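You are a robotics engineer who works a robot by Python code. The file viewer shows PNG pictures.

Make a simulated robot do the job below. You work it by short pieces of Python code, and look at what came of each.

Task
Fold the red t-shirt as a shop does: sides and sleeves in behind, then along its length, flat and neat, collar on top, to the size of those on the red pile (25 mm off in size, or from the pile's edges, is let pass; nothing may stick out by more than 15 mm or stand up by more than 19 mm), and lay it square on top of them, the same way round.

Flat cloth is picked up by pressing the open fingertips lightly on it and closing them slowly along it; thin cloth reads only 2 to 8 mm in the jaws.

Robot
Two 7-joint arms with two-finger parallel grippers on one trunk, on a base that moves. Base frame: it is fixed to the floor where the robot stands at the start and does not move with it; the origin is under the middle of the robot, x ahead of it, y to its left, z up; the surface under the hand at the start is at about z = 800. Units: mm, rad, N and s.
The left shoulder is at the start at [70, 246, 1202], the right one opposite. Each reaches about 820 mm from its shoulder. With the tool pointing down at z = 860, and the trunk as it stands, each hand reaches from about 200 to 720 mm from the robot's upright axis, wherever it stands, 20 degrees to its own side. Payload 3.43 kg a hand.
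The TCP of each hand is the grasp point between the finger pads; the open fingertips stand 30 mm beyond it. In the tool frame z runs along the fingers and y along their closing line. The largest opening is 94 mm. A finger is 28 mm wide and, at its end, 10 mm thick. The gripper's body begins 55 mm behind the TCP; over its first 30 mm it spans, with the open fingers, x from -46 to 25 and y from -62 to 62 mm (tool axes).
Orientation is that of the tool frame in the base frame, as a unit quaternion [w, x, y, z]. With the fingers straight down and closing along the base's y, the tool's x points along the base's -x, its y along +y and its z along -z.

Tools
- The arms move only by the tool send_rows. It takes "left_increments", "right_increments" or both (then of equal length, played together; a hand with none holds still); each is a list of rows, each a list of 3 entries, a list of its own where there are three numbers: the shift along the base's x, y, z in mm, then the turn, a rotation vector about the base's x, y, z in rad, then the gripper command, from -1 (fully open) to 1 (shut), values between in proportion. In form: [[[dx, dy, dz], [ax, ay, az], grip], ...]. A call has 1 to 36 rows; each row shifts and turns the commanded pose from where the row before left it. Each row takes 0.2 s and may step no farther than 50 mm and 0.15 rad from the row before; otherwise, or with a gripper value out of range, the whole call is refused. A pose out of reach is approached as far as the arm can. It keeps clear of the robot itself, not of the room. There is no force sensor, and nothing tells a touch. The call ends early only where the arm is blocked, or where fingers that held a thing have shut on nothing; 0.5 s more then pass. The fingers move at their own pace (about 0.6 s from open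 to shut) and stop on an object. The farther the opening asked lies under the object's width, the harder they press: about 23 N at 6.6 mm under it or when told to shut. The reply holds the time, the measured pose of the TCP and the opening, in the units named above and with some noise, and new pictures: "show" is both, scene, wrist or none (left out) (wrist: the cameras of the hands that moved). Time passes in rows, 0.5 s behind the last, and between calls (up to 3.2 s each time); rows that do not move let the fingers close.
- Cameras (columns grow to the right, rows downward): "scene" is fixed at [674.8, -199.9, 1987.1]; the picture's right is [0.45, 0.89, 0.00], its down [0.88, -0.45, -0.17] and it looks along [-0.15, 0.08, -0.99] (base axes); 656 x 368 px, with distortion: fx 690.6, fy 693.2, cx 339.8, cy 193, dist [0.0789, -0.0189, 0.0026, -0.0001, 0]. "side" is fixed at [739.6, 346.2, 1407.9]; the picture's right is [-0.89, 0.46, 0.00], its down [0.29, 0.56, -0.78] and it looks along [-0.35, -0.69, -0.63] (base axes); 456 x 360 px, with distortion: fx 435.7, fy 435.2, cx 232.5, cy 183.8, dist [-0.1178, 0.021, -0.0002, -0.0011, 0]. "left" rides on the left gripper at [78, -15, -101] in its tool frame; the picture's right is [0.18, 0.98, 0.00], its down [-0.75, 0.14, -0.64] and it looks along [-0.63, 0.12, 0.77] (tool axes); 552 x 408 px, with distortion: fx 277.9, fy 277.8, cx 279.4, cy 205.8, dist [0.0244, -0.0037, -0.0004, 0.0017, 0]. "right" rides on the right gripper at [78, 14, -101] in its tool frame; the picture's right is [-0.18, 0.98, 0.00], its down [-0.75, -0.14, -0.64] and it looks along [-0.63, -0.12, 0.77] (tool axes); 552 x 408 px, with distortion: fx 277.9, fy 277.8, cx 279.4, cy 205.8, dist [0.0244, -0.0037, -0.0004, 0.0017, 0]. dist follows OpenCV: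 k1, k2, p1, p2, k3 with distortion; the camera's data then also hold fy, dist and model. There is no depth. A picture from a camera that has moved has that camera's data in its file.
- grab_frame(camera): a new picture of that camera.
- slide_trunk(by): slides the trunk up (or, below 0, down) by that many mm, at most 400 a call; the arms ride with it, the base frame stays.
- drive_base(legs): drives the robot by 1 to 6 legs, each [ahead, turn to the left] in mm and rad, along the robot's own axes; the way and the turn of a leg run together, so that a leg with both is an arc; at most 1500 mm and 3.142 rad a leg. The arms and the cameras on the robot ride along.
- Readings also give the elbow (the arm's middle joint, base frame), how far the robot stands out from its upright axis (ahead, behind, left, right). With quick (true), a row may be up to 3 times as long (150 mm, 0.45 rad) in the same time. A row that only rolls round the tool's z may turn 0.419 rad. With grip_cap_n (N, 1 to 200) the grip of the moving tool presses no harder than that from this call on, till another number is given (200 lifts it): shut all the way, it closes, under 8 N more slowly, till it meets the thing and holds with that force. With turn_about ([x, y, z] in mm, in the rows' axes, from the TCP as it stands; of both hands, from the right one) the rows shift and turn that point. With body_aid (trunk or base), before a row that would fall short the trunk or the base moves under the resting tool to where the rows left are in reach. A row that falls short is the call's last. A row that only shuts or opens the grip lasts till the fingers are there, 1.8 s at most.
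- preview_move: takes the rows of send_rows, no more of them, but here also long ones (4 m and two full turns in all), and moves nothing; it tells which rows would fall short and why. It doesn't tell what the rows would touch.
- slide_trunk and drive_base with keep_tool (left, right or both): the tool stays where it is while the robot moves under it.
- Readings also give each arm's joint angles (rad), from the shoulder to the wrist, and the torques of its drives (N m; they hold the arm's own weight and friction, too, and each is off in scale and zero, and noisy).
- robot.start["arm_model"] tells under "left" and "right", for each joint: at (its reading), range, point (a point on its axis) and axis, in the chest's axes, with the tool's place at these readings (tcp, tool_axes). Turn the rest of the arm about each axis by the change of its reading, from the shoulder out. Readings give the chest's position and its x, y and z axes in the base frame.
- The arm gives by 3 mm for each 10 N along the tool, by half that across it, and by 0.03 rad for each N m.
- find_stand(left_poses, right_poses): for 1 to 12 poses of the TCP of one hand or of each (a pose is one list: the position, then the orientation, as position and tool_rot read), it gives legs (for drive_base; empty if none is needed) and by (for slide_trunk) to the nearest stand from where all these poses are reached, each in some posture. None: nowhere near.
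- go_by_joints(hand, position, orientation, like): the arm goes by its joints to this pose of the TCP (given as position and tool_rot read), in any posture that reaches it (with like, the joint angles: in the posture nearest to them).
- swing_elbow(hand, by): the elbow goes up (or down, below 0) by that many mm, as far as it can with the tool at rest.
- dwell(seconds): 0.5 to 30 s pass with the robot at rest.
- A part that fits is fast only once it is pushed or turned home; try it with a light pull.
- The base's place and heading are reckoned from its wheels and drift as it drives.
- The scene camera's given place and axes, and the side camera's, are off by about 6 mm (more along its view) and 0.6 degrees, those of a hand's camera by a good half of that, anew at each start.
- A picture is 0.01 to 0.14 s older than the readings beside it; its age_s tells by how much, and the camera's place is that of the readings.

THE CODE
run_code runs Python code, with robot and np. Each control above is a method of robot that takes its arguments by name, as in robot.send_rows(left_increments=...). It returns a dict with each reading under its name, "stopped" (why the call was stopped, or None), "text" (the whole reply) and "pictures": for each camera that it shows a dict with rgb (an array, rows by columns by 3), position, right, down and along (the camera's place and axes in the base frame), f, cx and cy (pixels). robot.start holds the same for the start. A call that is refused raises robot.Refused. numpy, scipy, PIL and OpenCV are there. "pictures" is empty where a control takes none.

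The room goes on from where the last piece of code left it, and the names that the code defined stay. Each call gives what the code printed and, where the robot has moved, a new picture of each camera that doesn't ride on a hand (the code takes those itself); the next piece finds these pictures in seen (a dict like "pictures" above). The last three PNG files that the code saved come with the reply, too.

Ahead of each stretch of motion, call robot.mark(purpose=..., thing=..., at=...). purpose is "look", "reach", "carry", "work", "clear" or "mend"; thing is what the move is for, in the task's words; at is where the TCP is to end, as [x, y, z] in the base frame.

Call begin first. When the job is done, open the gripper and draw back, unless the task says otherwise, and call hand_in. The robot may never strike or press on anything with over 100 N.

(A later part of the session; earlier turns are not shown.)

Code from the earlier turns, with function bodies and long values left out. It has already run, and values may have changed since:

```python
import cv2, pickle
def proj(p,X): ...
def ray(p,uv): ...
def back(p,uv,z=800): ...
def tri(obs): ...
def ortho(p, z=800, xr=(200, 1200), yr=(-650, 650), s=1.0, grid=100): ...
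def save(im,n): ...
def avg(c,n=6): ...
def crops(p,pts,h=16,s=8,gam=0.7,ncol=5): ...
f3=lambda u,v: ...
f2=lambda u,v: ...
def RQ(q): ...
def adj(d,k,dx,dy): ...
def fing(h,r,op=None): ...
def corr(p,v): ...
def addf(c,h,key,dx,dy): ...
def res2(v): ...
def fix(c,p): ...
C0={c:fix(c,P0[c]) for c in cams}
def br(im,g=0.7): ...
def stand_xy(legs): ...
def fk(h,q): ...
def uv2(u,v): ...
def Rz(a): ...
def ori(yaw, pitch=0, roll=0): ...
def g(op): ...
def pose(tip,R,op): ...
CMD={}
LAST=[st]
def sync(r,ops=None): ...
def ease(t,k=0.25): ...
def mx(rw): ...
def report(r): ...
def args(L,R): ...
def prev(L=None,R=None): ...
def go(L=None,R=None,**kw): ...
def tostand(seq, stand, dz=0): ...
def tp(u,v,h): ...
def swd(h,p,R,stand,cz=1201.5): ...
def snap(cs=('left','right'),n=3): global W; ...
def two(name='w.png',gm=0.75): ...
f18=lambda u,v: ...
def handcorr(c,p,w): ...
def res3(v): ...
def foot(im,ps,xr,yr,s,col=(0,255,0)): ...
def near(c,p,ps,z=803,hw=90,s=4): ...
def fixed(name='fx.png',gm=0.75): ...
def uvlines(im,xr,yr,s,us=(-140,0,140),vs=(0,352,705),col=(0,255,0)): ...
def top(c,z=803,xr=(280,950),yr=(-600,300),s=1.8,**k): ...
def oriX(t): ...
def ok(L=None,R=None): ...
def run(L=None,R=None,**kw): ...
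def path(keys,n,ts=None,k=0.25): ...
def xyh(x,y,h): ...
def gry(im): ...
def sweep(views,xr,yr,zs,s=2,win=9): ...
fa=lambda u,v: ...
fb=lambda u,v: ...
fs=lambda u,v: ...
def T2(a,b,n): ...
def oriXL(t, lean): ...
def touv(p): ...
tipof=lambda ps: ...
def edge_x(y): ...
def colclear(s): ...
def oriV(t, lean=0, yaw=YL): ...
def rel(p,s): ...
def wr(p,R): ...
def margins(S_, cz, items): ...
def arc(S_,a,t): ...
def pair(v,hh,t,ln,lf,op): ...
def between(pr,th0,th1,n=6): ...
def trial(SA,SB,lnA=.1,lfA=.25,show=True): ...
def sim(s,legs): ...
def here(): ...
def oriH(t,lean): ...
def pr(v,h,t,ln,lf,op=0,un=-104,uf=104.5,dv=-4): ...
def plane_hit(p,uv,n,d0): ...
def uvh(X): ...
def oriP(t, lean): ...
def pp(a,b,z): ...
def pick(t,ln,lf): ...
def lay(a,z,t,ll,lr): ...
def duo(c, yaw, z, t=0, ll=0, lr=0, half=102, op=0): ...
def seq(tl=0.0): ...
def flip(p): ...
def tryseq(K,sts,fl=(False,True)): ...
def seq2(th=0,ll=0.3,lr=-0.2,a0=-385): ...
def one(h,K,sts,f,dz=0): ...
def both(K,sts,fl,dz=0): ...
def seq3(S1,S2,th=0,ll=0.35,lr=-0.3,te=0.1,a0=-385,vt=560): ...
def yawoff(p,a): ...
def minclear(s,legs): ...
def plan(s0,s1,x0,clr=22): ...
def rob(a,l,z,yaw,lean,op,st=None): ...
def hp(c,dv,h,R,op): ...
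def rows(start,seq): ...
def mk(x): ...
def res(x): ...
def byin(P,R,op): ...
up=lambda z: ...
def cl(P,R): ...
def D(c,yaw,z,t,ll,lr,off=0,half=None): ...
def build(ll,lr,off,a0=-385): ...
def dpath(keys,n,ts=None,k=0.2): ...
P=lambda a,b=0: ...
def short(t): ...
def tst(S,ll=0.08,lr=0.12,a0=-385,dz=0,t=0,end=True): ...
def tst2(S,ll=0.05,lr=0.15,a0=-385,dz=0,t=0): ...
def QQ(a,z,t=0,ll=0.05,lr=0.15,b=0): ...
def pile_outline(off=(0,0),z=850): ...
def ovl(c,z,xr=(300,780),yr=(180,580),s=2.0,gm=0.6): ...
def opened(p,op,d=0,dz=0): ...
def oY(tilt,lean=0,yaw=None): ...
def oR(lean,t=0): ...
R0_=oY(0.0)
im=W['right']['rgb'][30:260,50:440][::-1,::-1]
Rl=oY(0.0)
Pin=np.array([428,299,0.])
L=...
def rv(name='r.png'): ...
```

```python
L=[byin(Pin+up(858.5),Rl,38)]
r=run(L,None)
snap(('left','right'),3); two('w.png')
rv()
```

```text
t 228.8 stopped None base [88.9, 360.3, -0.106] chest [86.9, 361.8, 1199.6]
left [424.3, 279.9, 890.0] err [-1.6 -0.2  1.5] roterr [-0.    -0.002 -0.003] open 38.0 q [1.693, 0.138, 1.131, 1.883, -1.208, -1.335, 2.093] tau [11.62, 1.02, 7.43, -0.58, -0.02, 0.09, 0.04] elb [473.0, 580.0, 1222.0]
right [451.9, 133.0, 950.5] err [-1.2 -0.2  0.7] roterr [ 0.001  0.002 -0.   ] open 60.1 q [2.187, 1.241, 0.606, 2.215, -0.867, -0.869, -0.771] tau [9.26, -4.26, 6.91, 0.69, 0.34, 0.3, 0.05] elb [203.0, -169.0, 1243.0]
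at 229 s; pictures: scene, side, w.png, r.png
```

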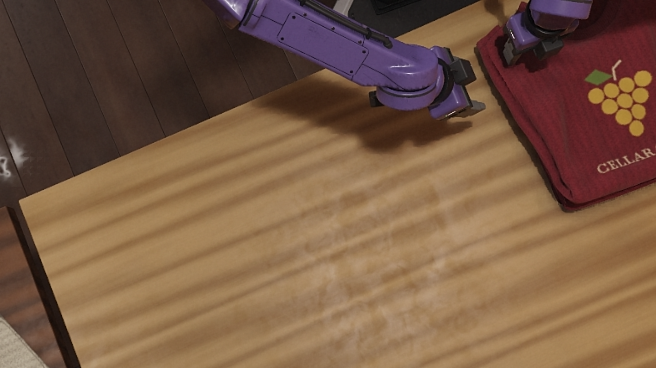

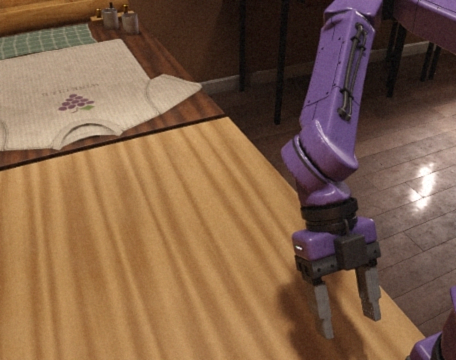

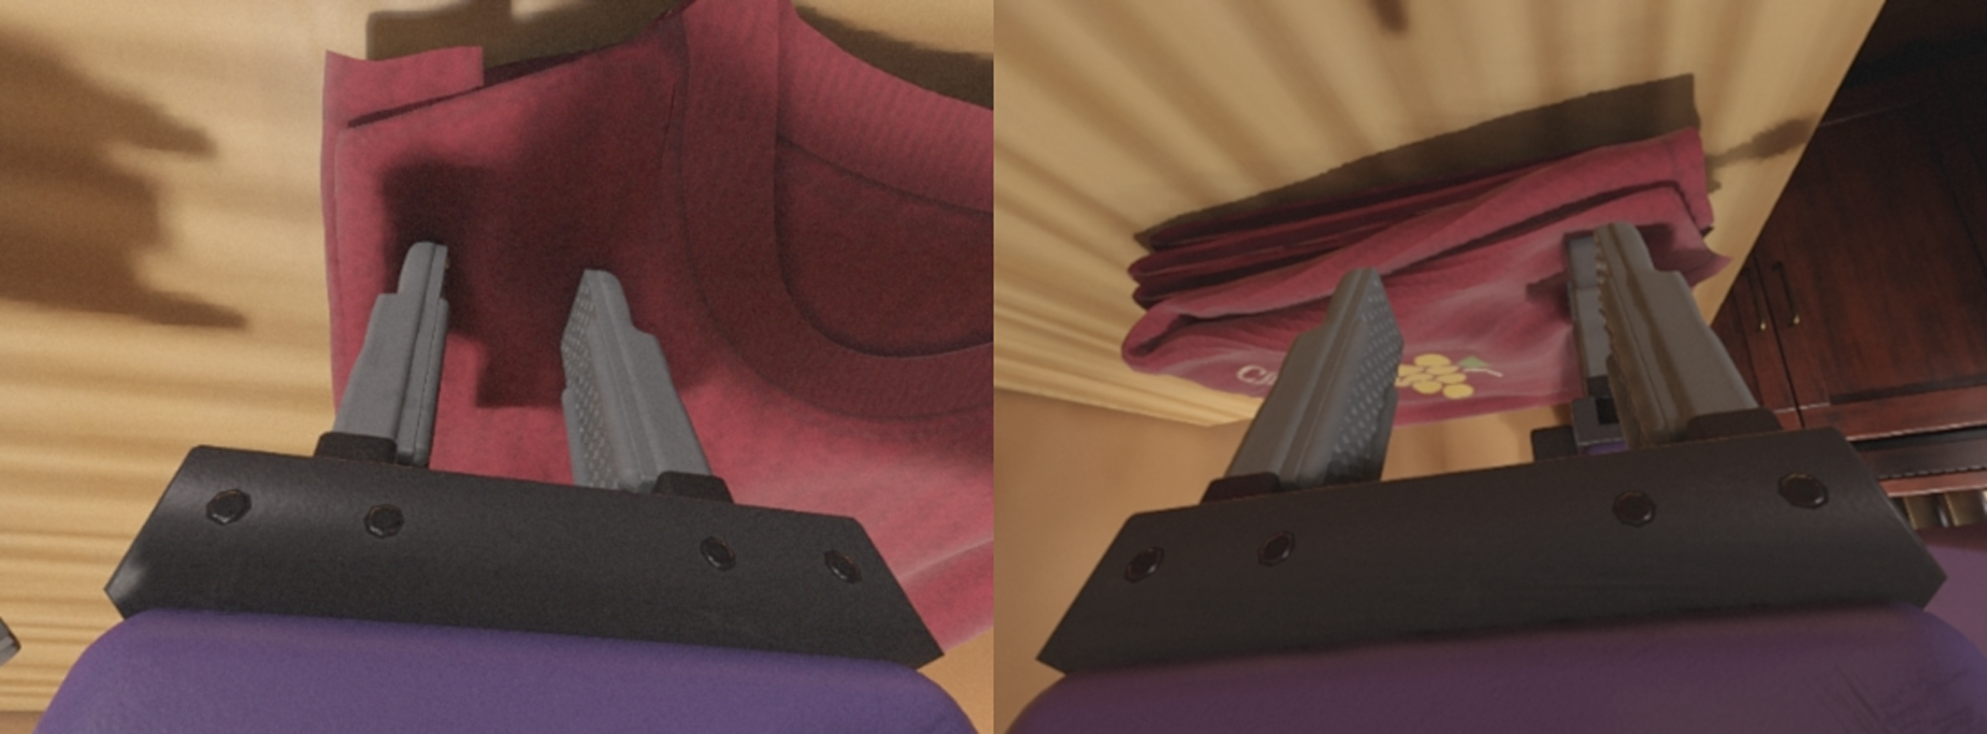

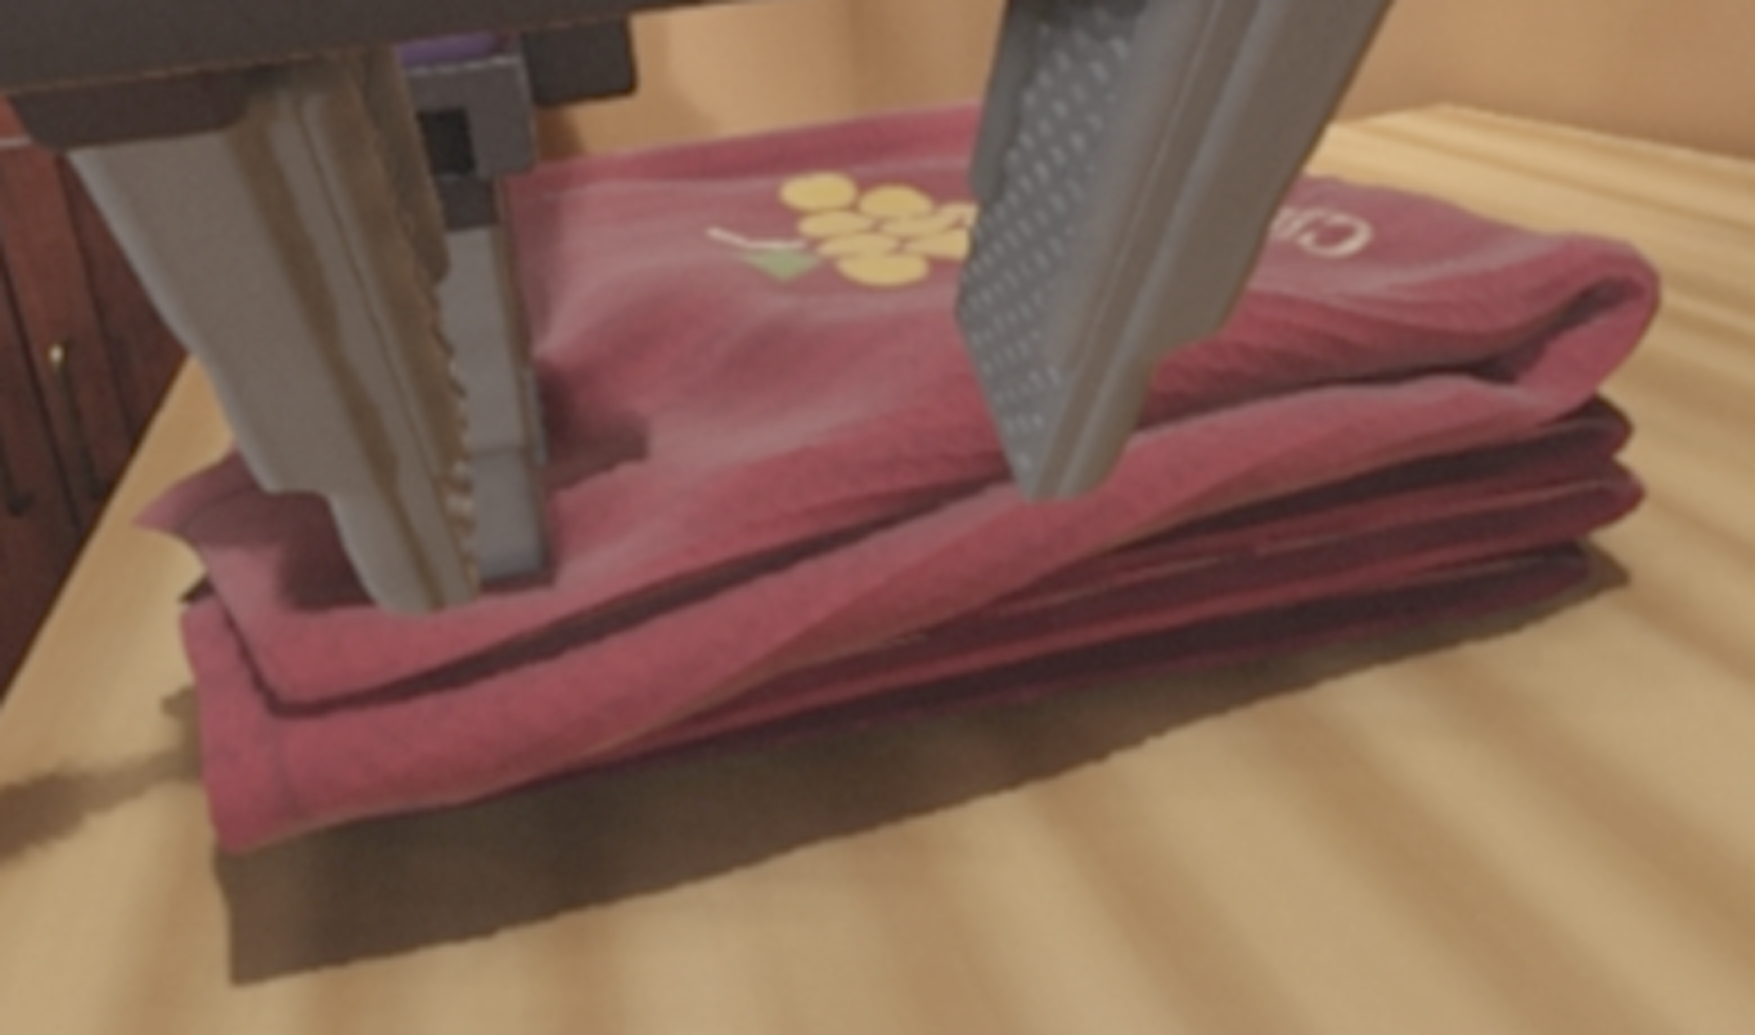

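```python
L=[byin(Pin+up(854.5),Rl,38)]
r=run(L,None)
snap(('left','right'),3); two('w.png')
rv()
```

```text
t 229.5 stopped None base [88.9, 360.3, -0.106] chest [86.9, 361.8, 1199.6]
left [424.5, 279.8, 886.1] err [-1.4 -0.3  1.6] roterr [-0.    -0.002 -0.003] open 38.0 q [1.686, 0.133, 1.124, 1.876, -1.218, -1.33, 2.091] tau [11.56, 0.69, 7.35, -0.52, -0.03, 0.07, 0.03] elb [473.0, 579.0, 1220.0]
right [451.9, 132.9, 950.5] err [-1.2 -0.3  0.7] roterr [ 0.001  0.002 -0.   ] open 60.1 q [2.187, 1.241, 0.606, 2.215, -0.867, -0.869, -0.771] tau [9.45, -4.36, 6.72, 0.79, 0.37, 0.33, 0.02] elb [203.0, -169.0, 1243.0]
at 230 s; pictures: scene, side, w.png, r.png
```

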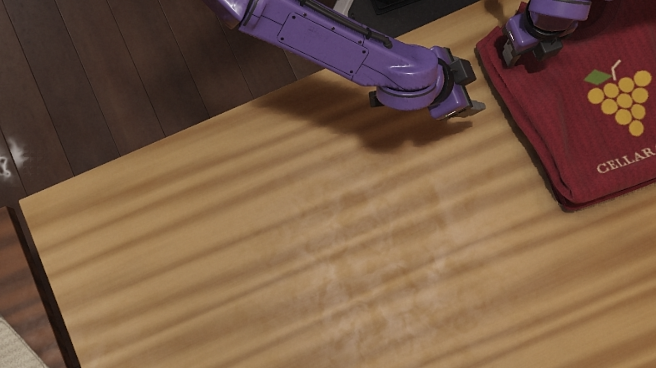

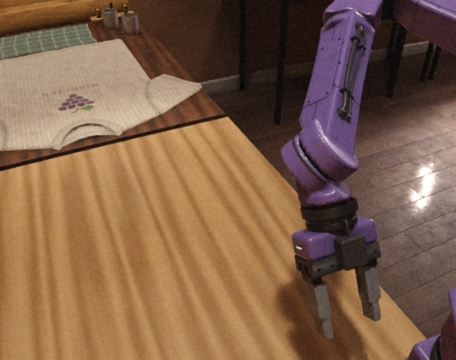

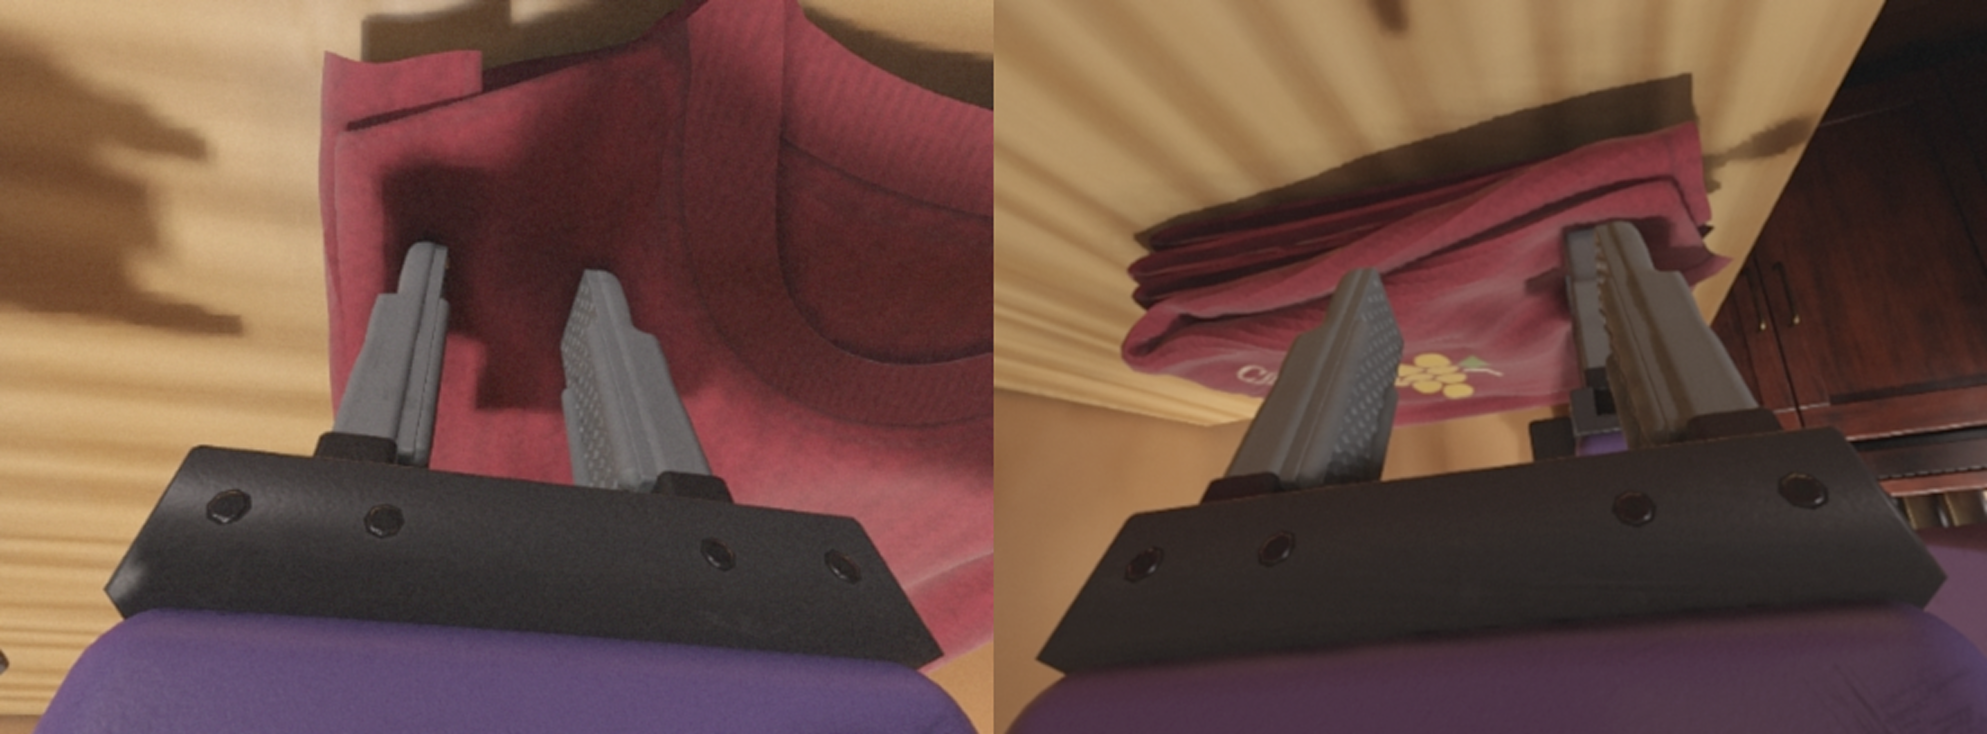

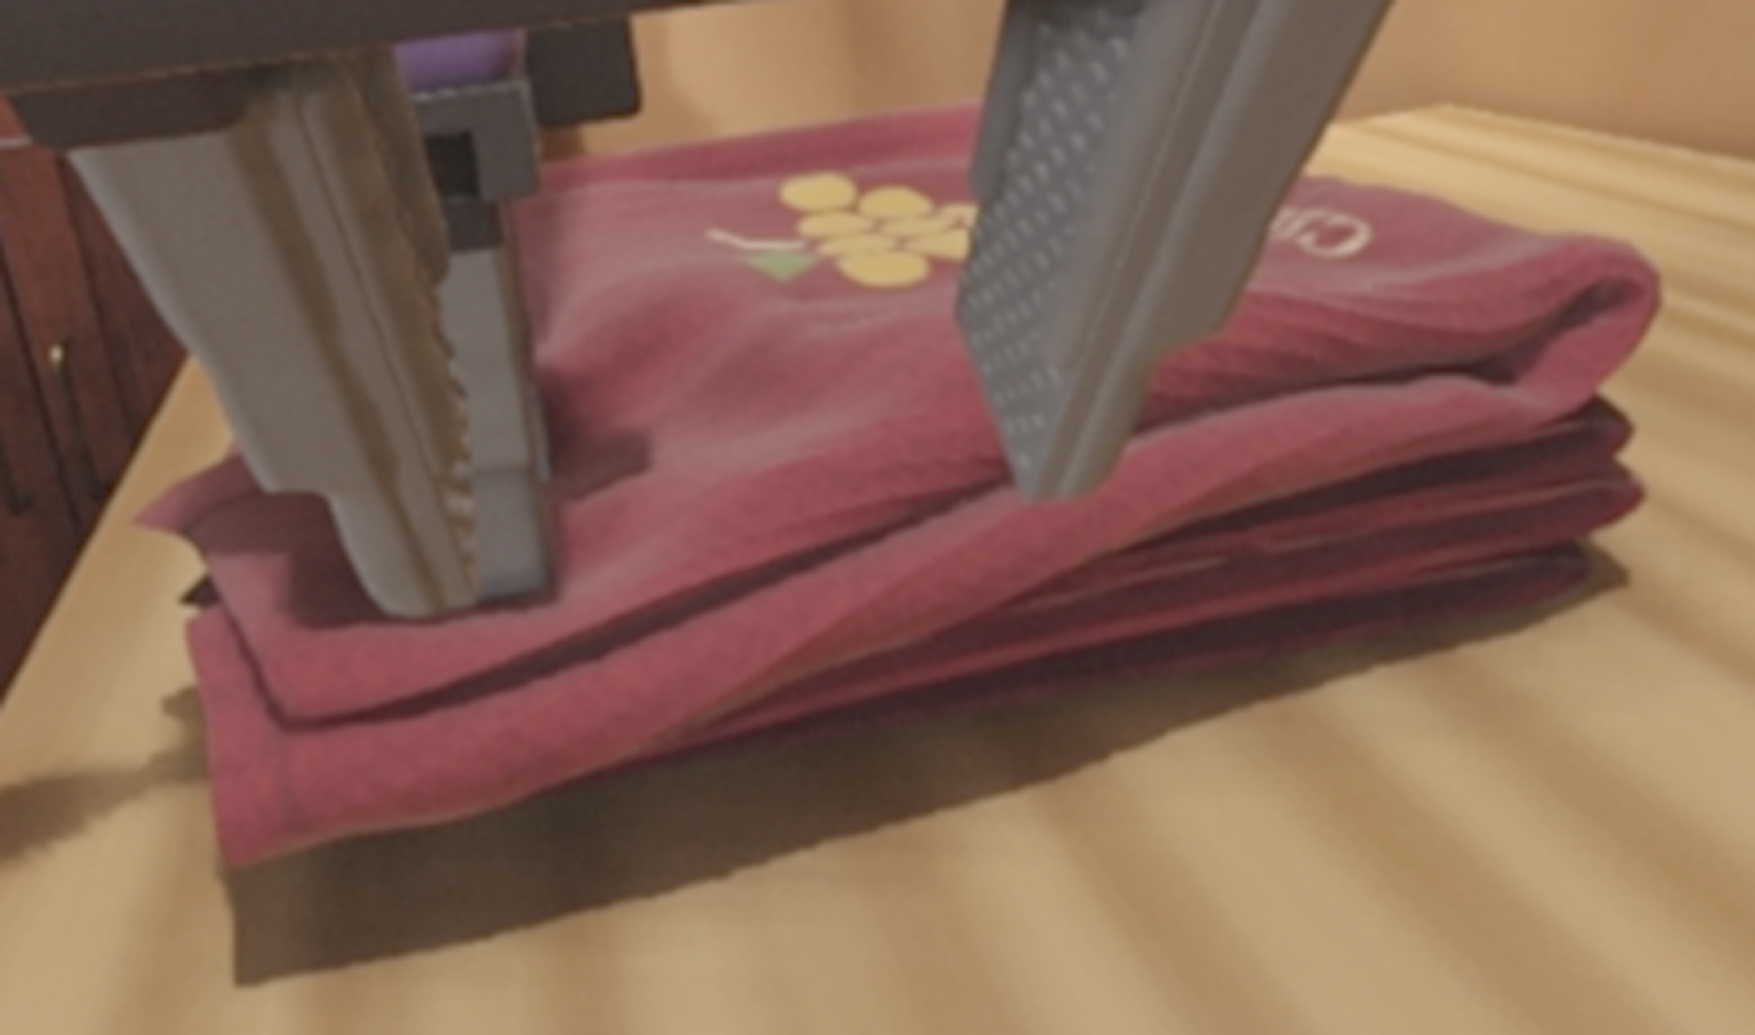

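```python
L=[byin(Pin+up(850.5),Rl,38)]
r=run(L,None)
snap(('left','right'),3); two('w.png')
rv()
```

```text
t 230.3 stopped None base [88.9, 360.3, -0.106] chest [86.9, 361.9, 1198.1]
left [424.2, 279.7, 881.9] err [-1.7 -0.4  1.4] roterr [-0.    -0.002 -0.003] open 38.0 q [1.67, 0.136, 1.129, 1.873, -1.229, -1.337, 2.094] tau [11.6, 0.72, 7.31, -0.32, -0.01, 0.1, 0.09] elb [473.0, 580.0, 1215.0]
right [451.9, 133.0, 950.6] err [-1.2 -0.2  0.8] roterr [ 0.001  0.002 -0.   ] open 60.1 q [2.192, 1.243, 0.606, 2.217, -0.866, -0.874, -0.768] tau [8.94, -4.97, 6.85, 0.44, 0.35, 0.36, 0.05] elb [202.0, -169.0, 1242.0]
at 230 s; pictures: scene, side, w.png, r.png
```

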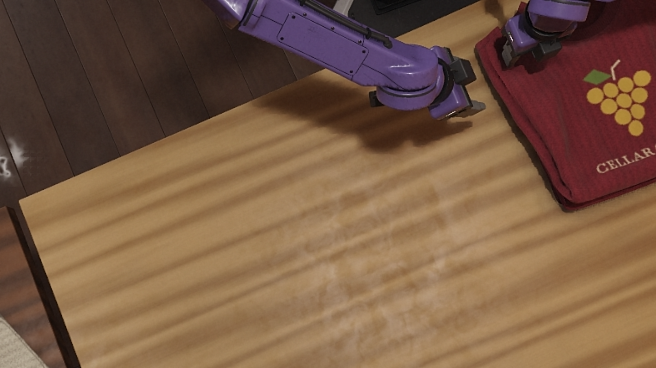

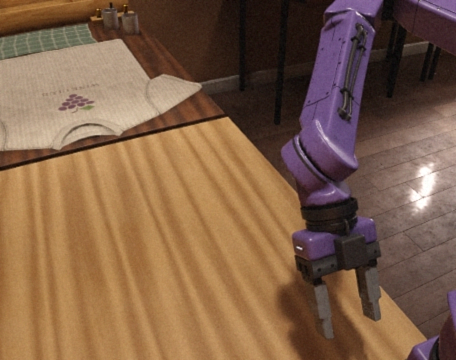

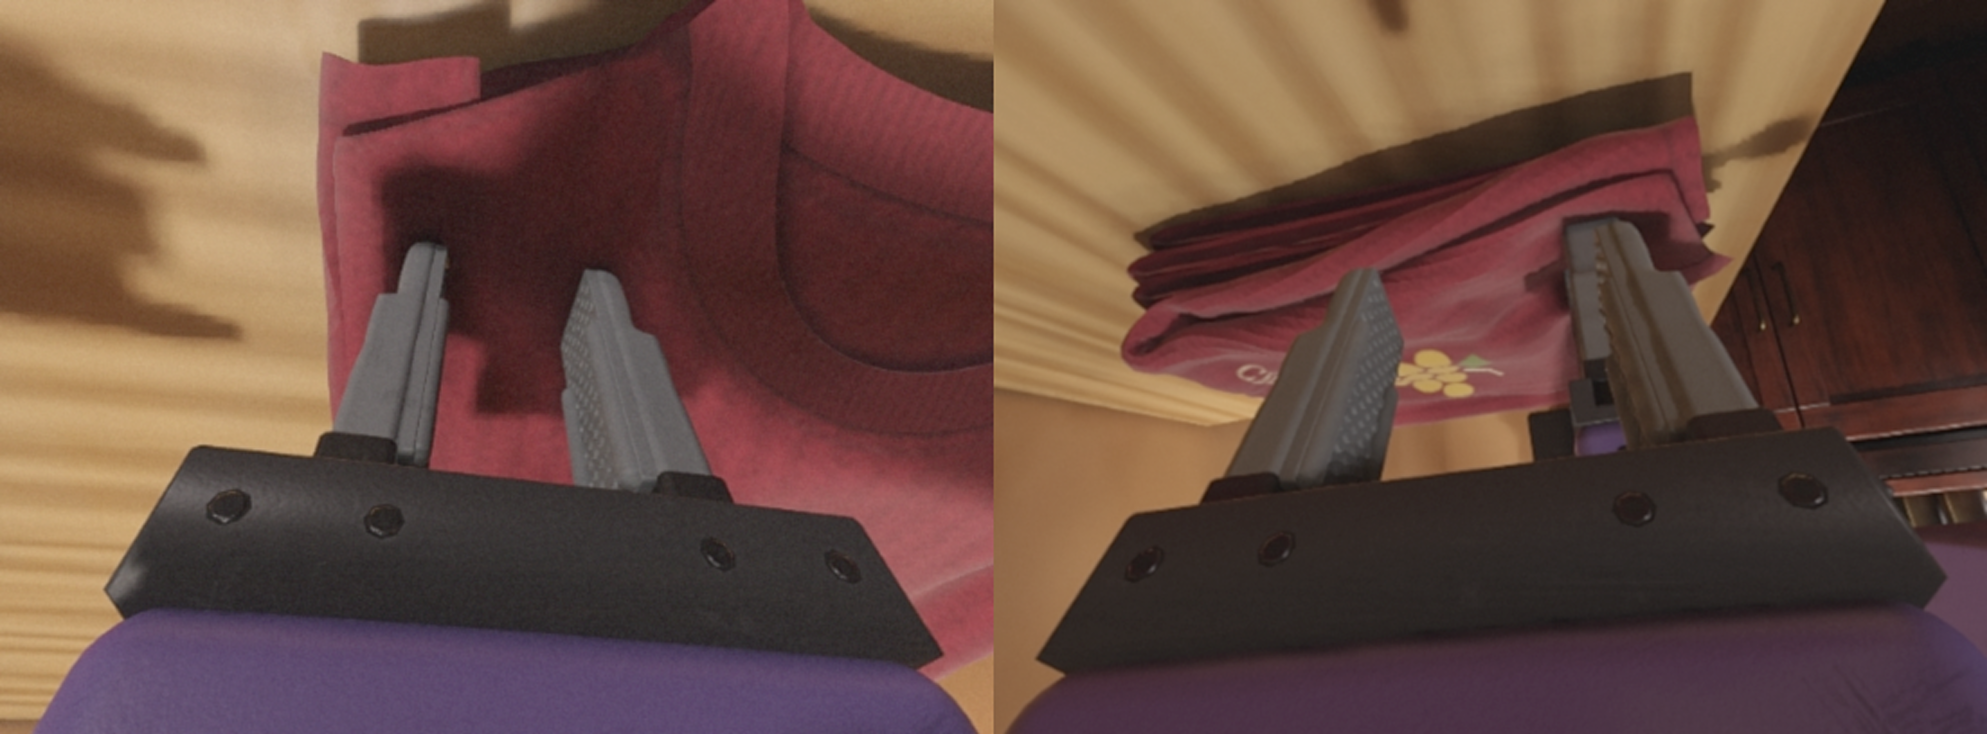

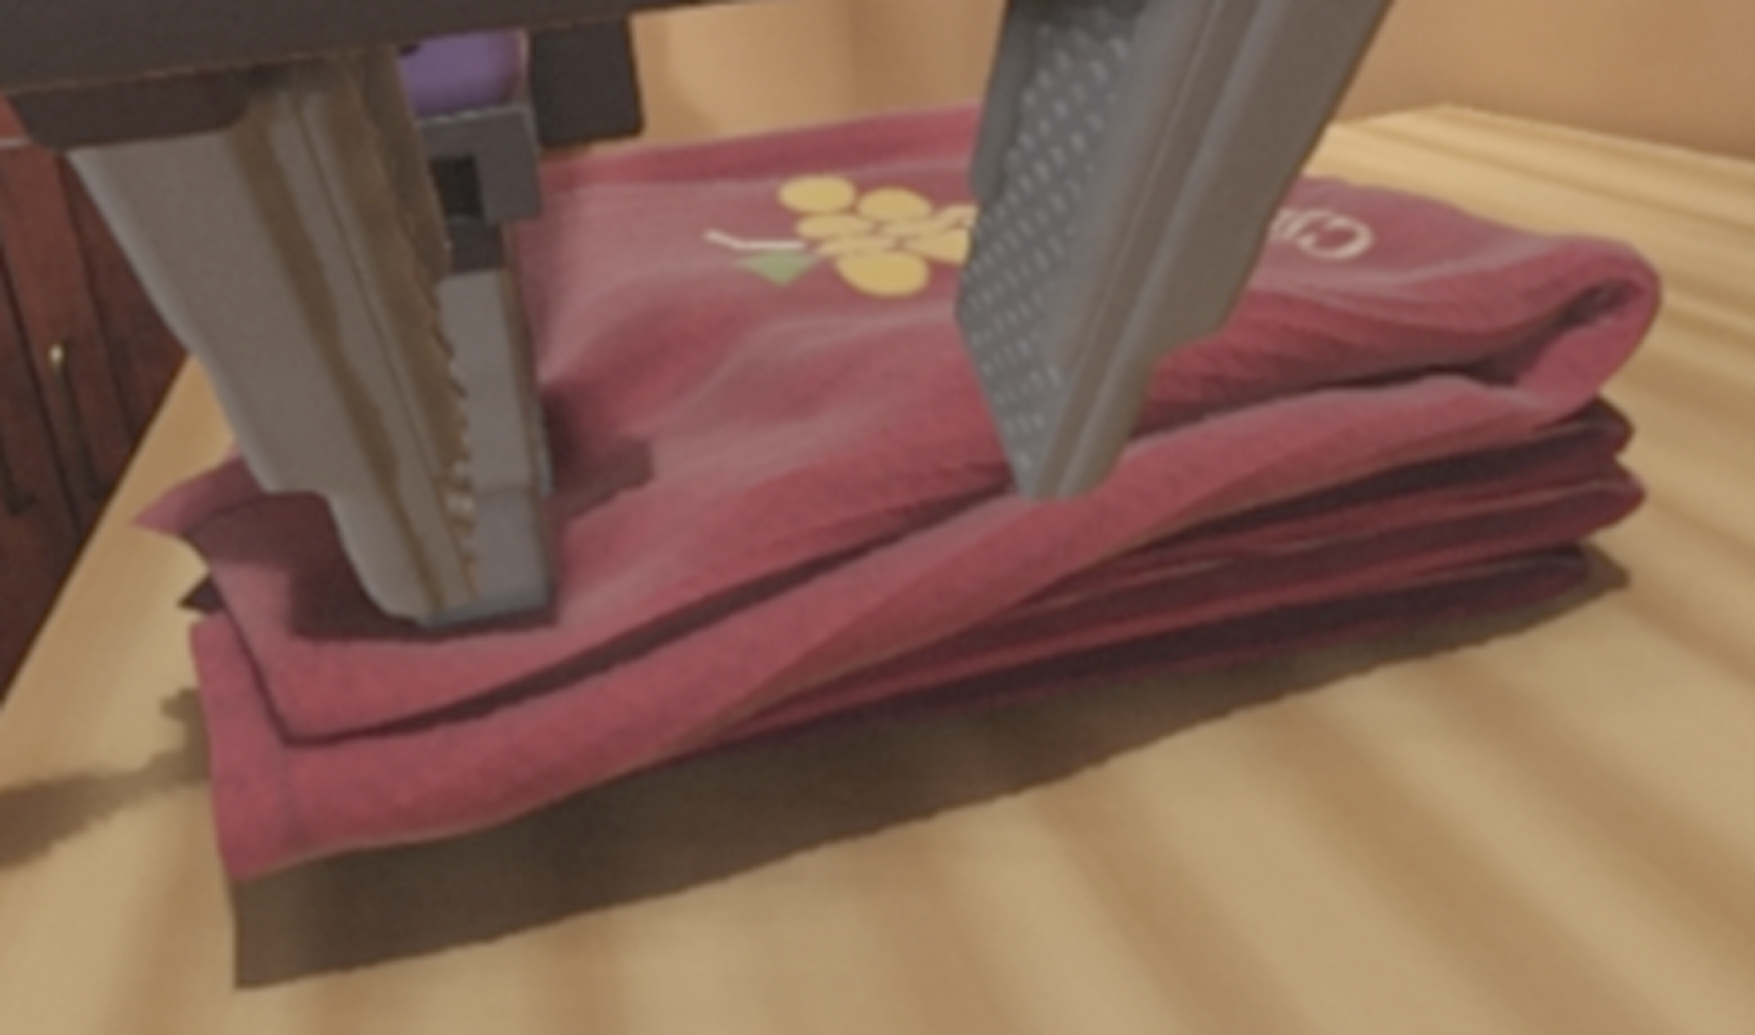

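```python
Wa={k:dict(v) for k,v in W.items()}
def haspic(v,d=0):
    if isinstance(v,dict):
        if 'rgb' in v: return True
        return d<2 and any(haspic(x,d+1) for x in v.values())
    if isinstance(v,(list,tuple)) and 0<len(v)<30 and d<2: return any(haspic(x,d+1) for x in v)
    return False
for k,v in list(globals().items()):
    if not k.startswith('_') and haspic(v):
        if isinstance(v,dict) and 'rgb' in v: print(k,np.round(v['position']))
        elif isinstance(v,dict): print(k,{kk:np.round(vv['position']).tolist() for kk,vv in v.items() if isinstance(vv,dict) and 'rgb' in vv})
        else: print(k,type(v),len(v))
print([ (i,list(r['pictures'])) for i,r in enumerate(LAST) if r.get('pictures')])
```

```text
seen {'scene': [675.0, -200.0, 1987.0], 'side': [740.0, 346.0, 1408.0]}
p [ 290. -276. 1135.]
P0 {'scene': [675.0, -200.0, 1987.0], 'side': [740.0, 346.0, 1408.0], 'left': [343.0, 42.0, 1174.0], 'right': [290.0, -276.0, 1135.0]}
C0 {'scene': [677.0, -197.0, 1983.0], 'side': [737.0, 351.0, 1408.0], 'left': [342.0, 43.0, 1174.0], 'right': [293.0, -274.0, 1134.0]}
W {'left': [344.0, 274.0, 983.0], 'right': [424.0, 17.0, 991.0]}
W1 {'left': [239.0, 4.0, 961.0], 'right': [399.0, -548.0, 958.0]}
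RAW1 {'left': [240.0, 3.0, 960.0], 'right': [400.0, -551.0, 959.0]}
Wa {'left': [344.0, 274.0, 983.0], 'right': [424.0, 17.0, 991.0]}
Wb {'left': [515.0, -39.0, 968.0]}
sd [ 737.  351. 1407.]
sc [ 678. -196. 1982.]
lf [ 561.    2. 1006.]
[(0, ['scene', 'right', 'left', 'side']), (6, ['scene']), (27, ['scene']), (32, ['scene']), (41, ['scene']), (49, ['scene']), (51, ['scene']), (55, ['scene'])]
at 230 s; pictures: none, as the robot has not moved
```

```python
save(cv2.resize(br(C0['left']['rgb'],0.7),None,fx=3,fy=3,interpolation=cv2.INTER_CUBIC),'a.png')
save(cv2.resize(br(C0['scene']['rgb'][0:240,450:656],0.6),None,fx=5,fy=5,interpolation=cv2.INTER_CUBIC),'b.png')
import glob,os
print(os.getcwd(),[ (f,os.path.getsize(f)) for f in sorted(glob.glob('*.png'),key=os.path.getmtime)])
```

```text
/workdir/runs/start0 [('scene3.png', 1522288), ('left.png', 938581), ('right.png', 641405), ('o_scene.png', 639279), ('o_side.png', 866636), ('o_hand.png', 1060057), ('pile.png', 864381), ('col.png', 575734), ('crops.png', 98350), ('f.png', 784461), ('fx.png', 1457864), ('ab.png', 1551111), ('side3.png', 804536), ('sc.png', 476179), ('t.png', 1251357), ('h.png', 884695), ('n.png', 561254), ('os.png', 555515), ('side.png', 1327685), ('o2.png', 918618), ('scene.png', 902098), ('z.png', 947462), ('o.png', 435955), ('s.png', 799516), ('l.png', 570667), ('w.png', 1280195), ('r.png', 1018413), ('a.png', 1394150), ('b.png', 675946)]
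at 230 s; pictures: a.png, b.png
```

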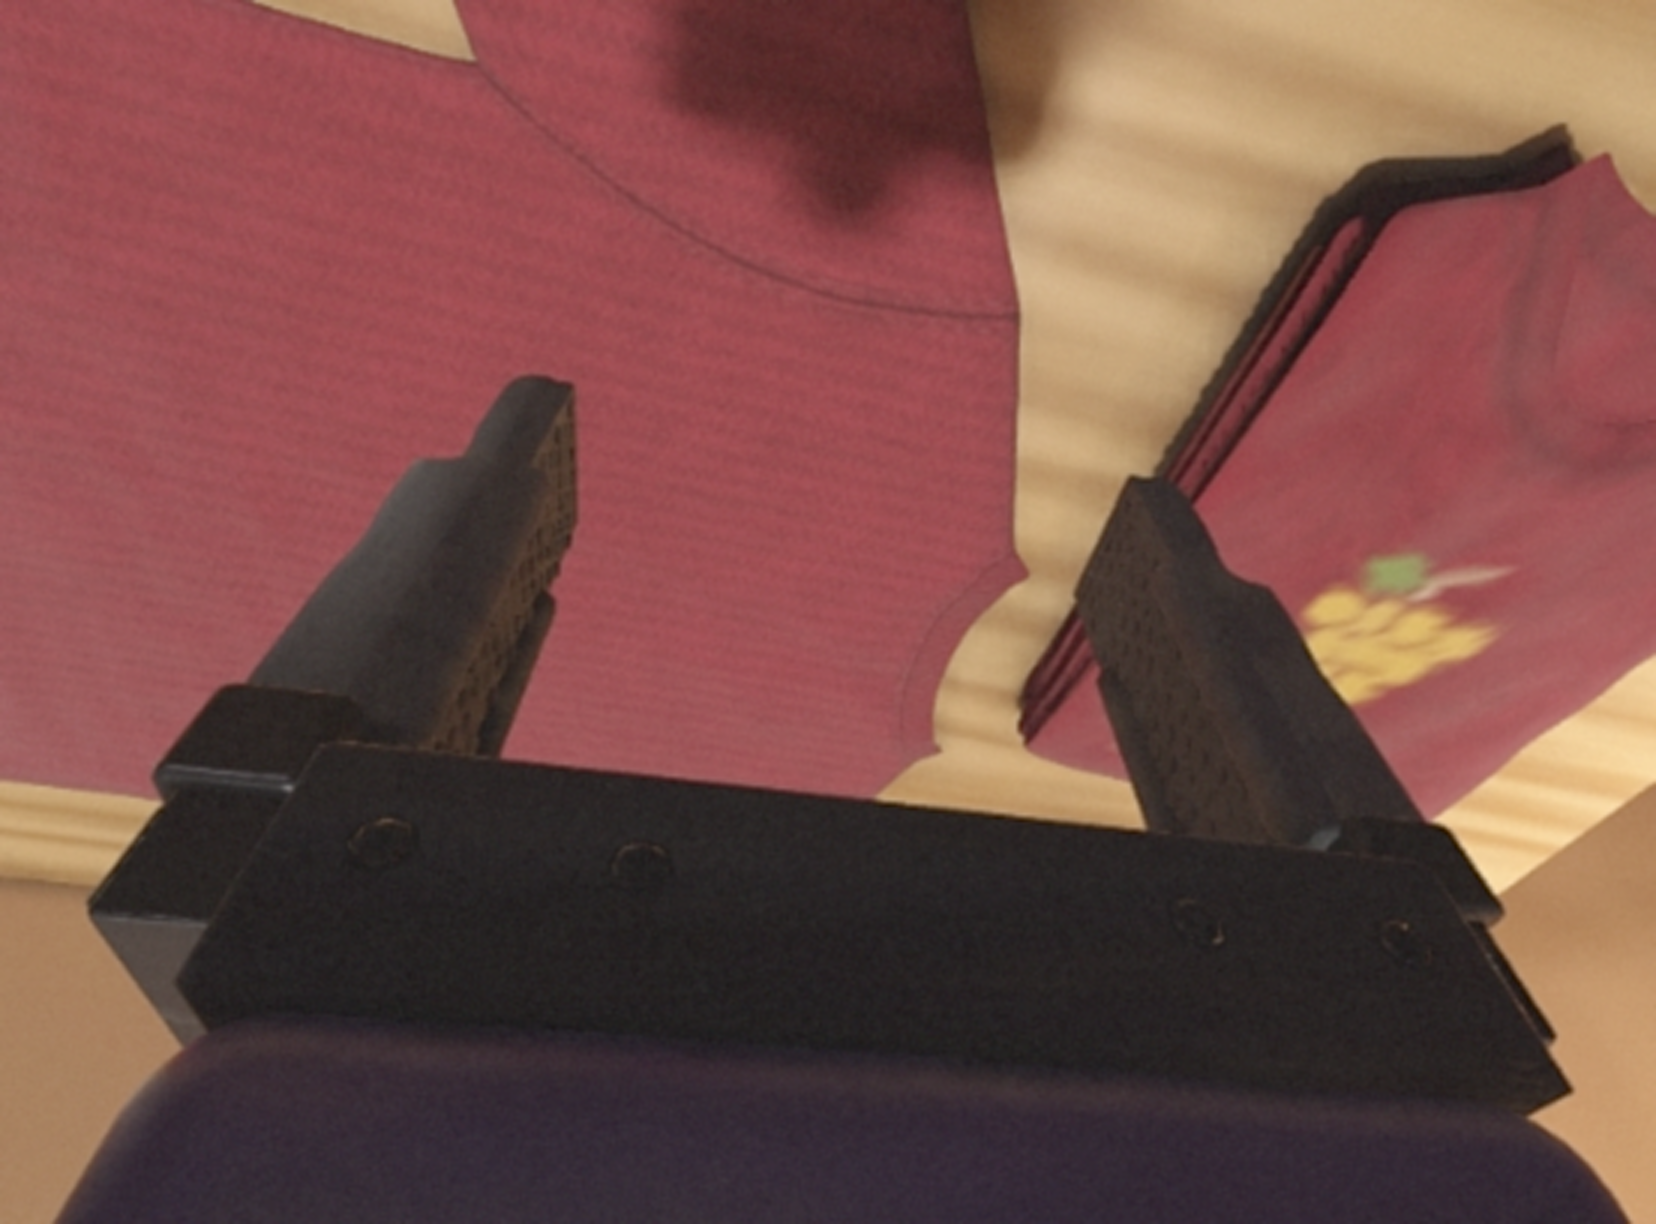

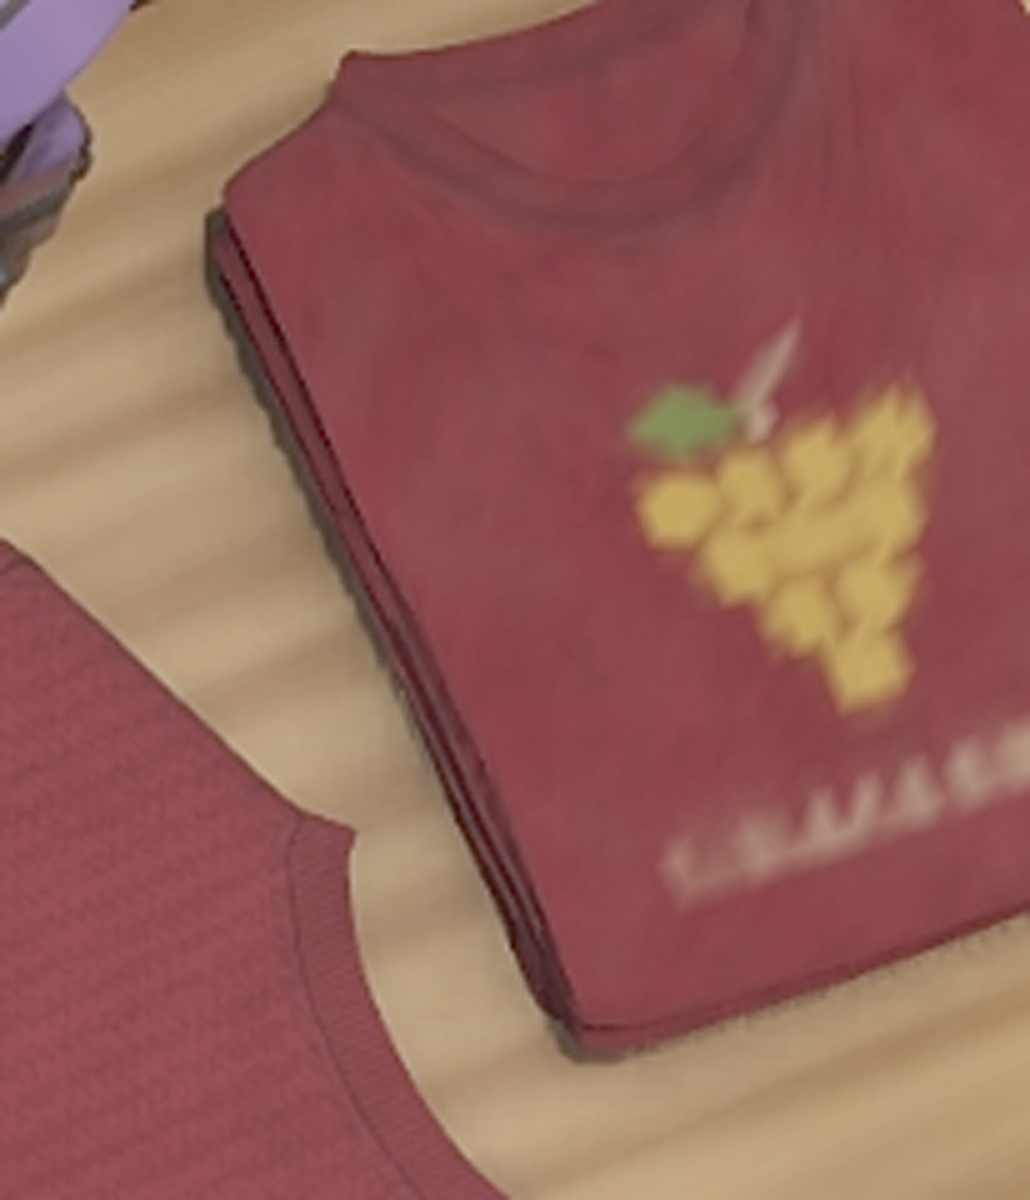

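```python
L=[byin(Pin+up(846.5),Rl,38)]
r=run(L,None)
snap(('left','right'),3); two('w.png')
rv()
d=np.abs(W['right']['rgb'].astype(float)-Wa['right']['rgb'].astype(float)).mean(-1)
save(cv2.resize(np.clip(d*12,0,255).astype(np.uint8)[30:260,50:440][::-1,::-1],None,fx=4.5,fy=4.5)[...,None].repeat(3,-1),'d.png')
```

```text
t 230.9 stopped None base [88.9, 360.3, -0.106] chest [86.9, 361.9, 1198.1]
left [424.4, 280.1, 878.0] err [-1.5 -0.   1.5] roterr [-0.    -0.002 -0.003] open 38.0 q [1.665, 0.134, 1.122, 1.869, -1.237, -1.33, 2.093] tau [11.41, 0.79, 7.03, -0.24, -0.01, 0.1, 0.1] elb [473.0, 579.0, 1213.0]
right [451.9, 133.0, 950.5] err [-1.2 -0.2  0.7] roterr [ 0.001  0.002 -0.   ] open 60.1 q [2.192, 1.243, 0.606, 2.215, -0.866, -0.874, -0.768] tau [9.36, -4.57, 7.04, 0.59, 0.36, 0.33, 0.03] elb [202.0, -169.0, 1242.0]
at 231 s; pictures: scene, side, w.png, r.png, d.png
```

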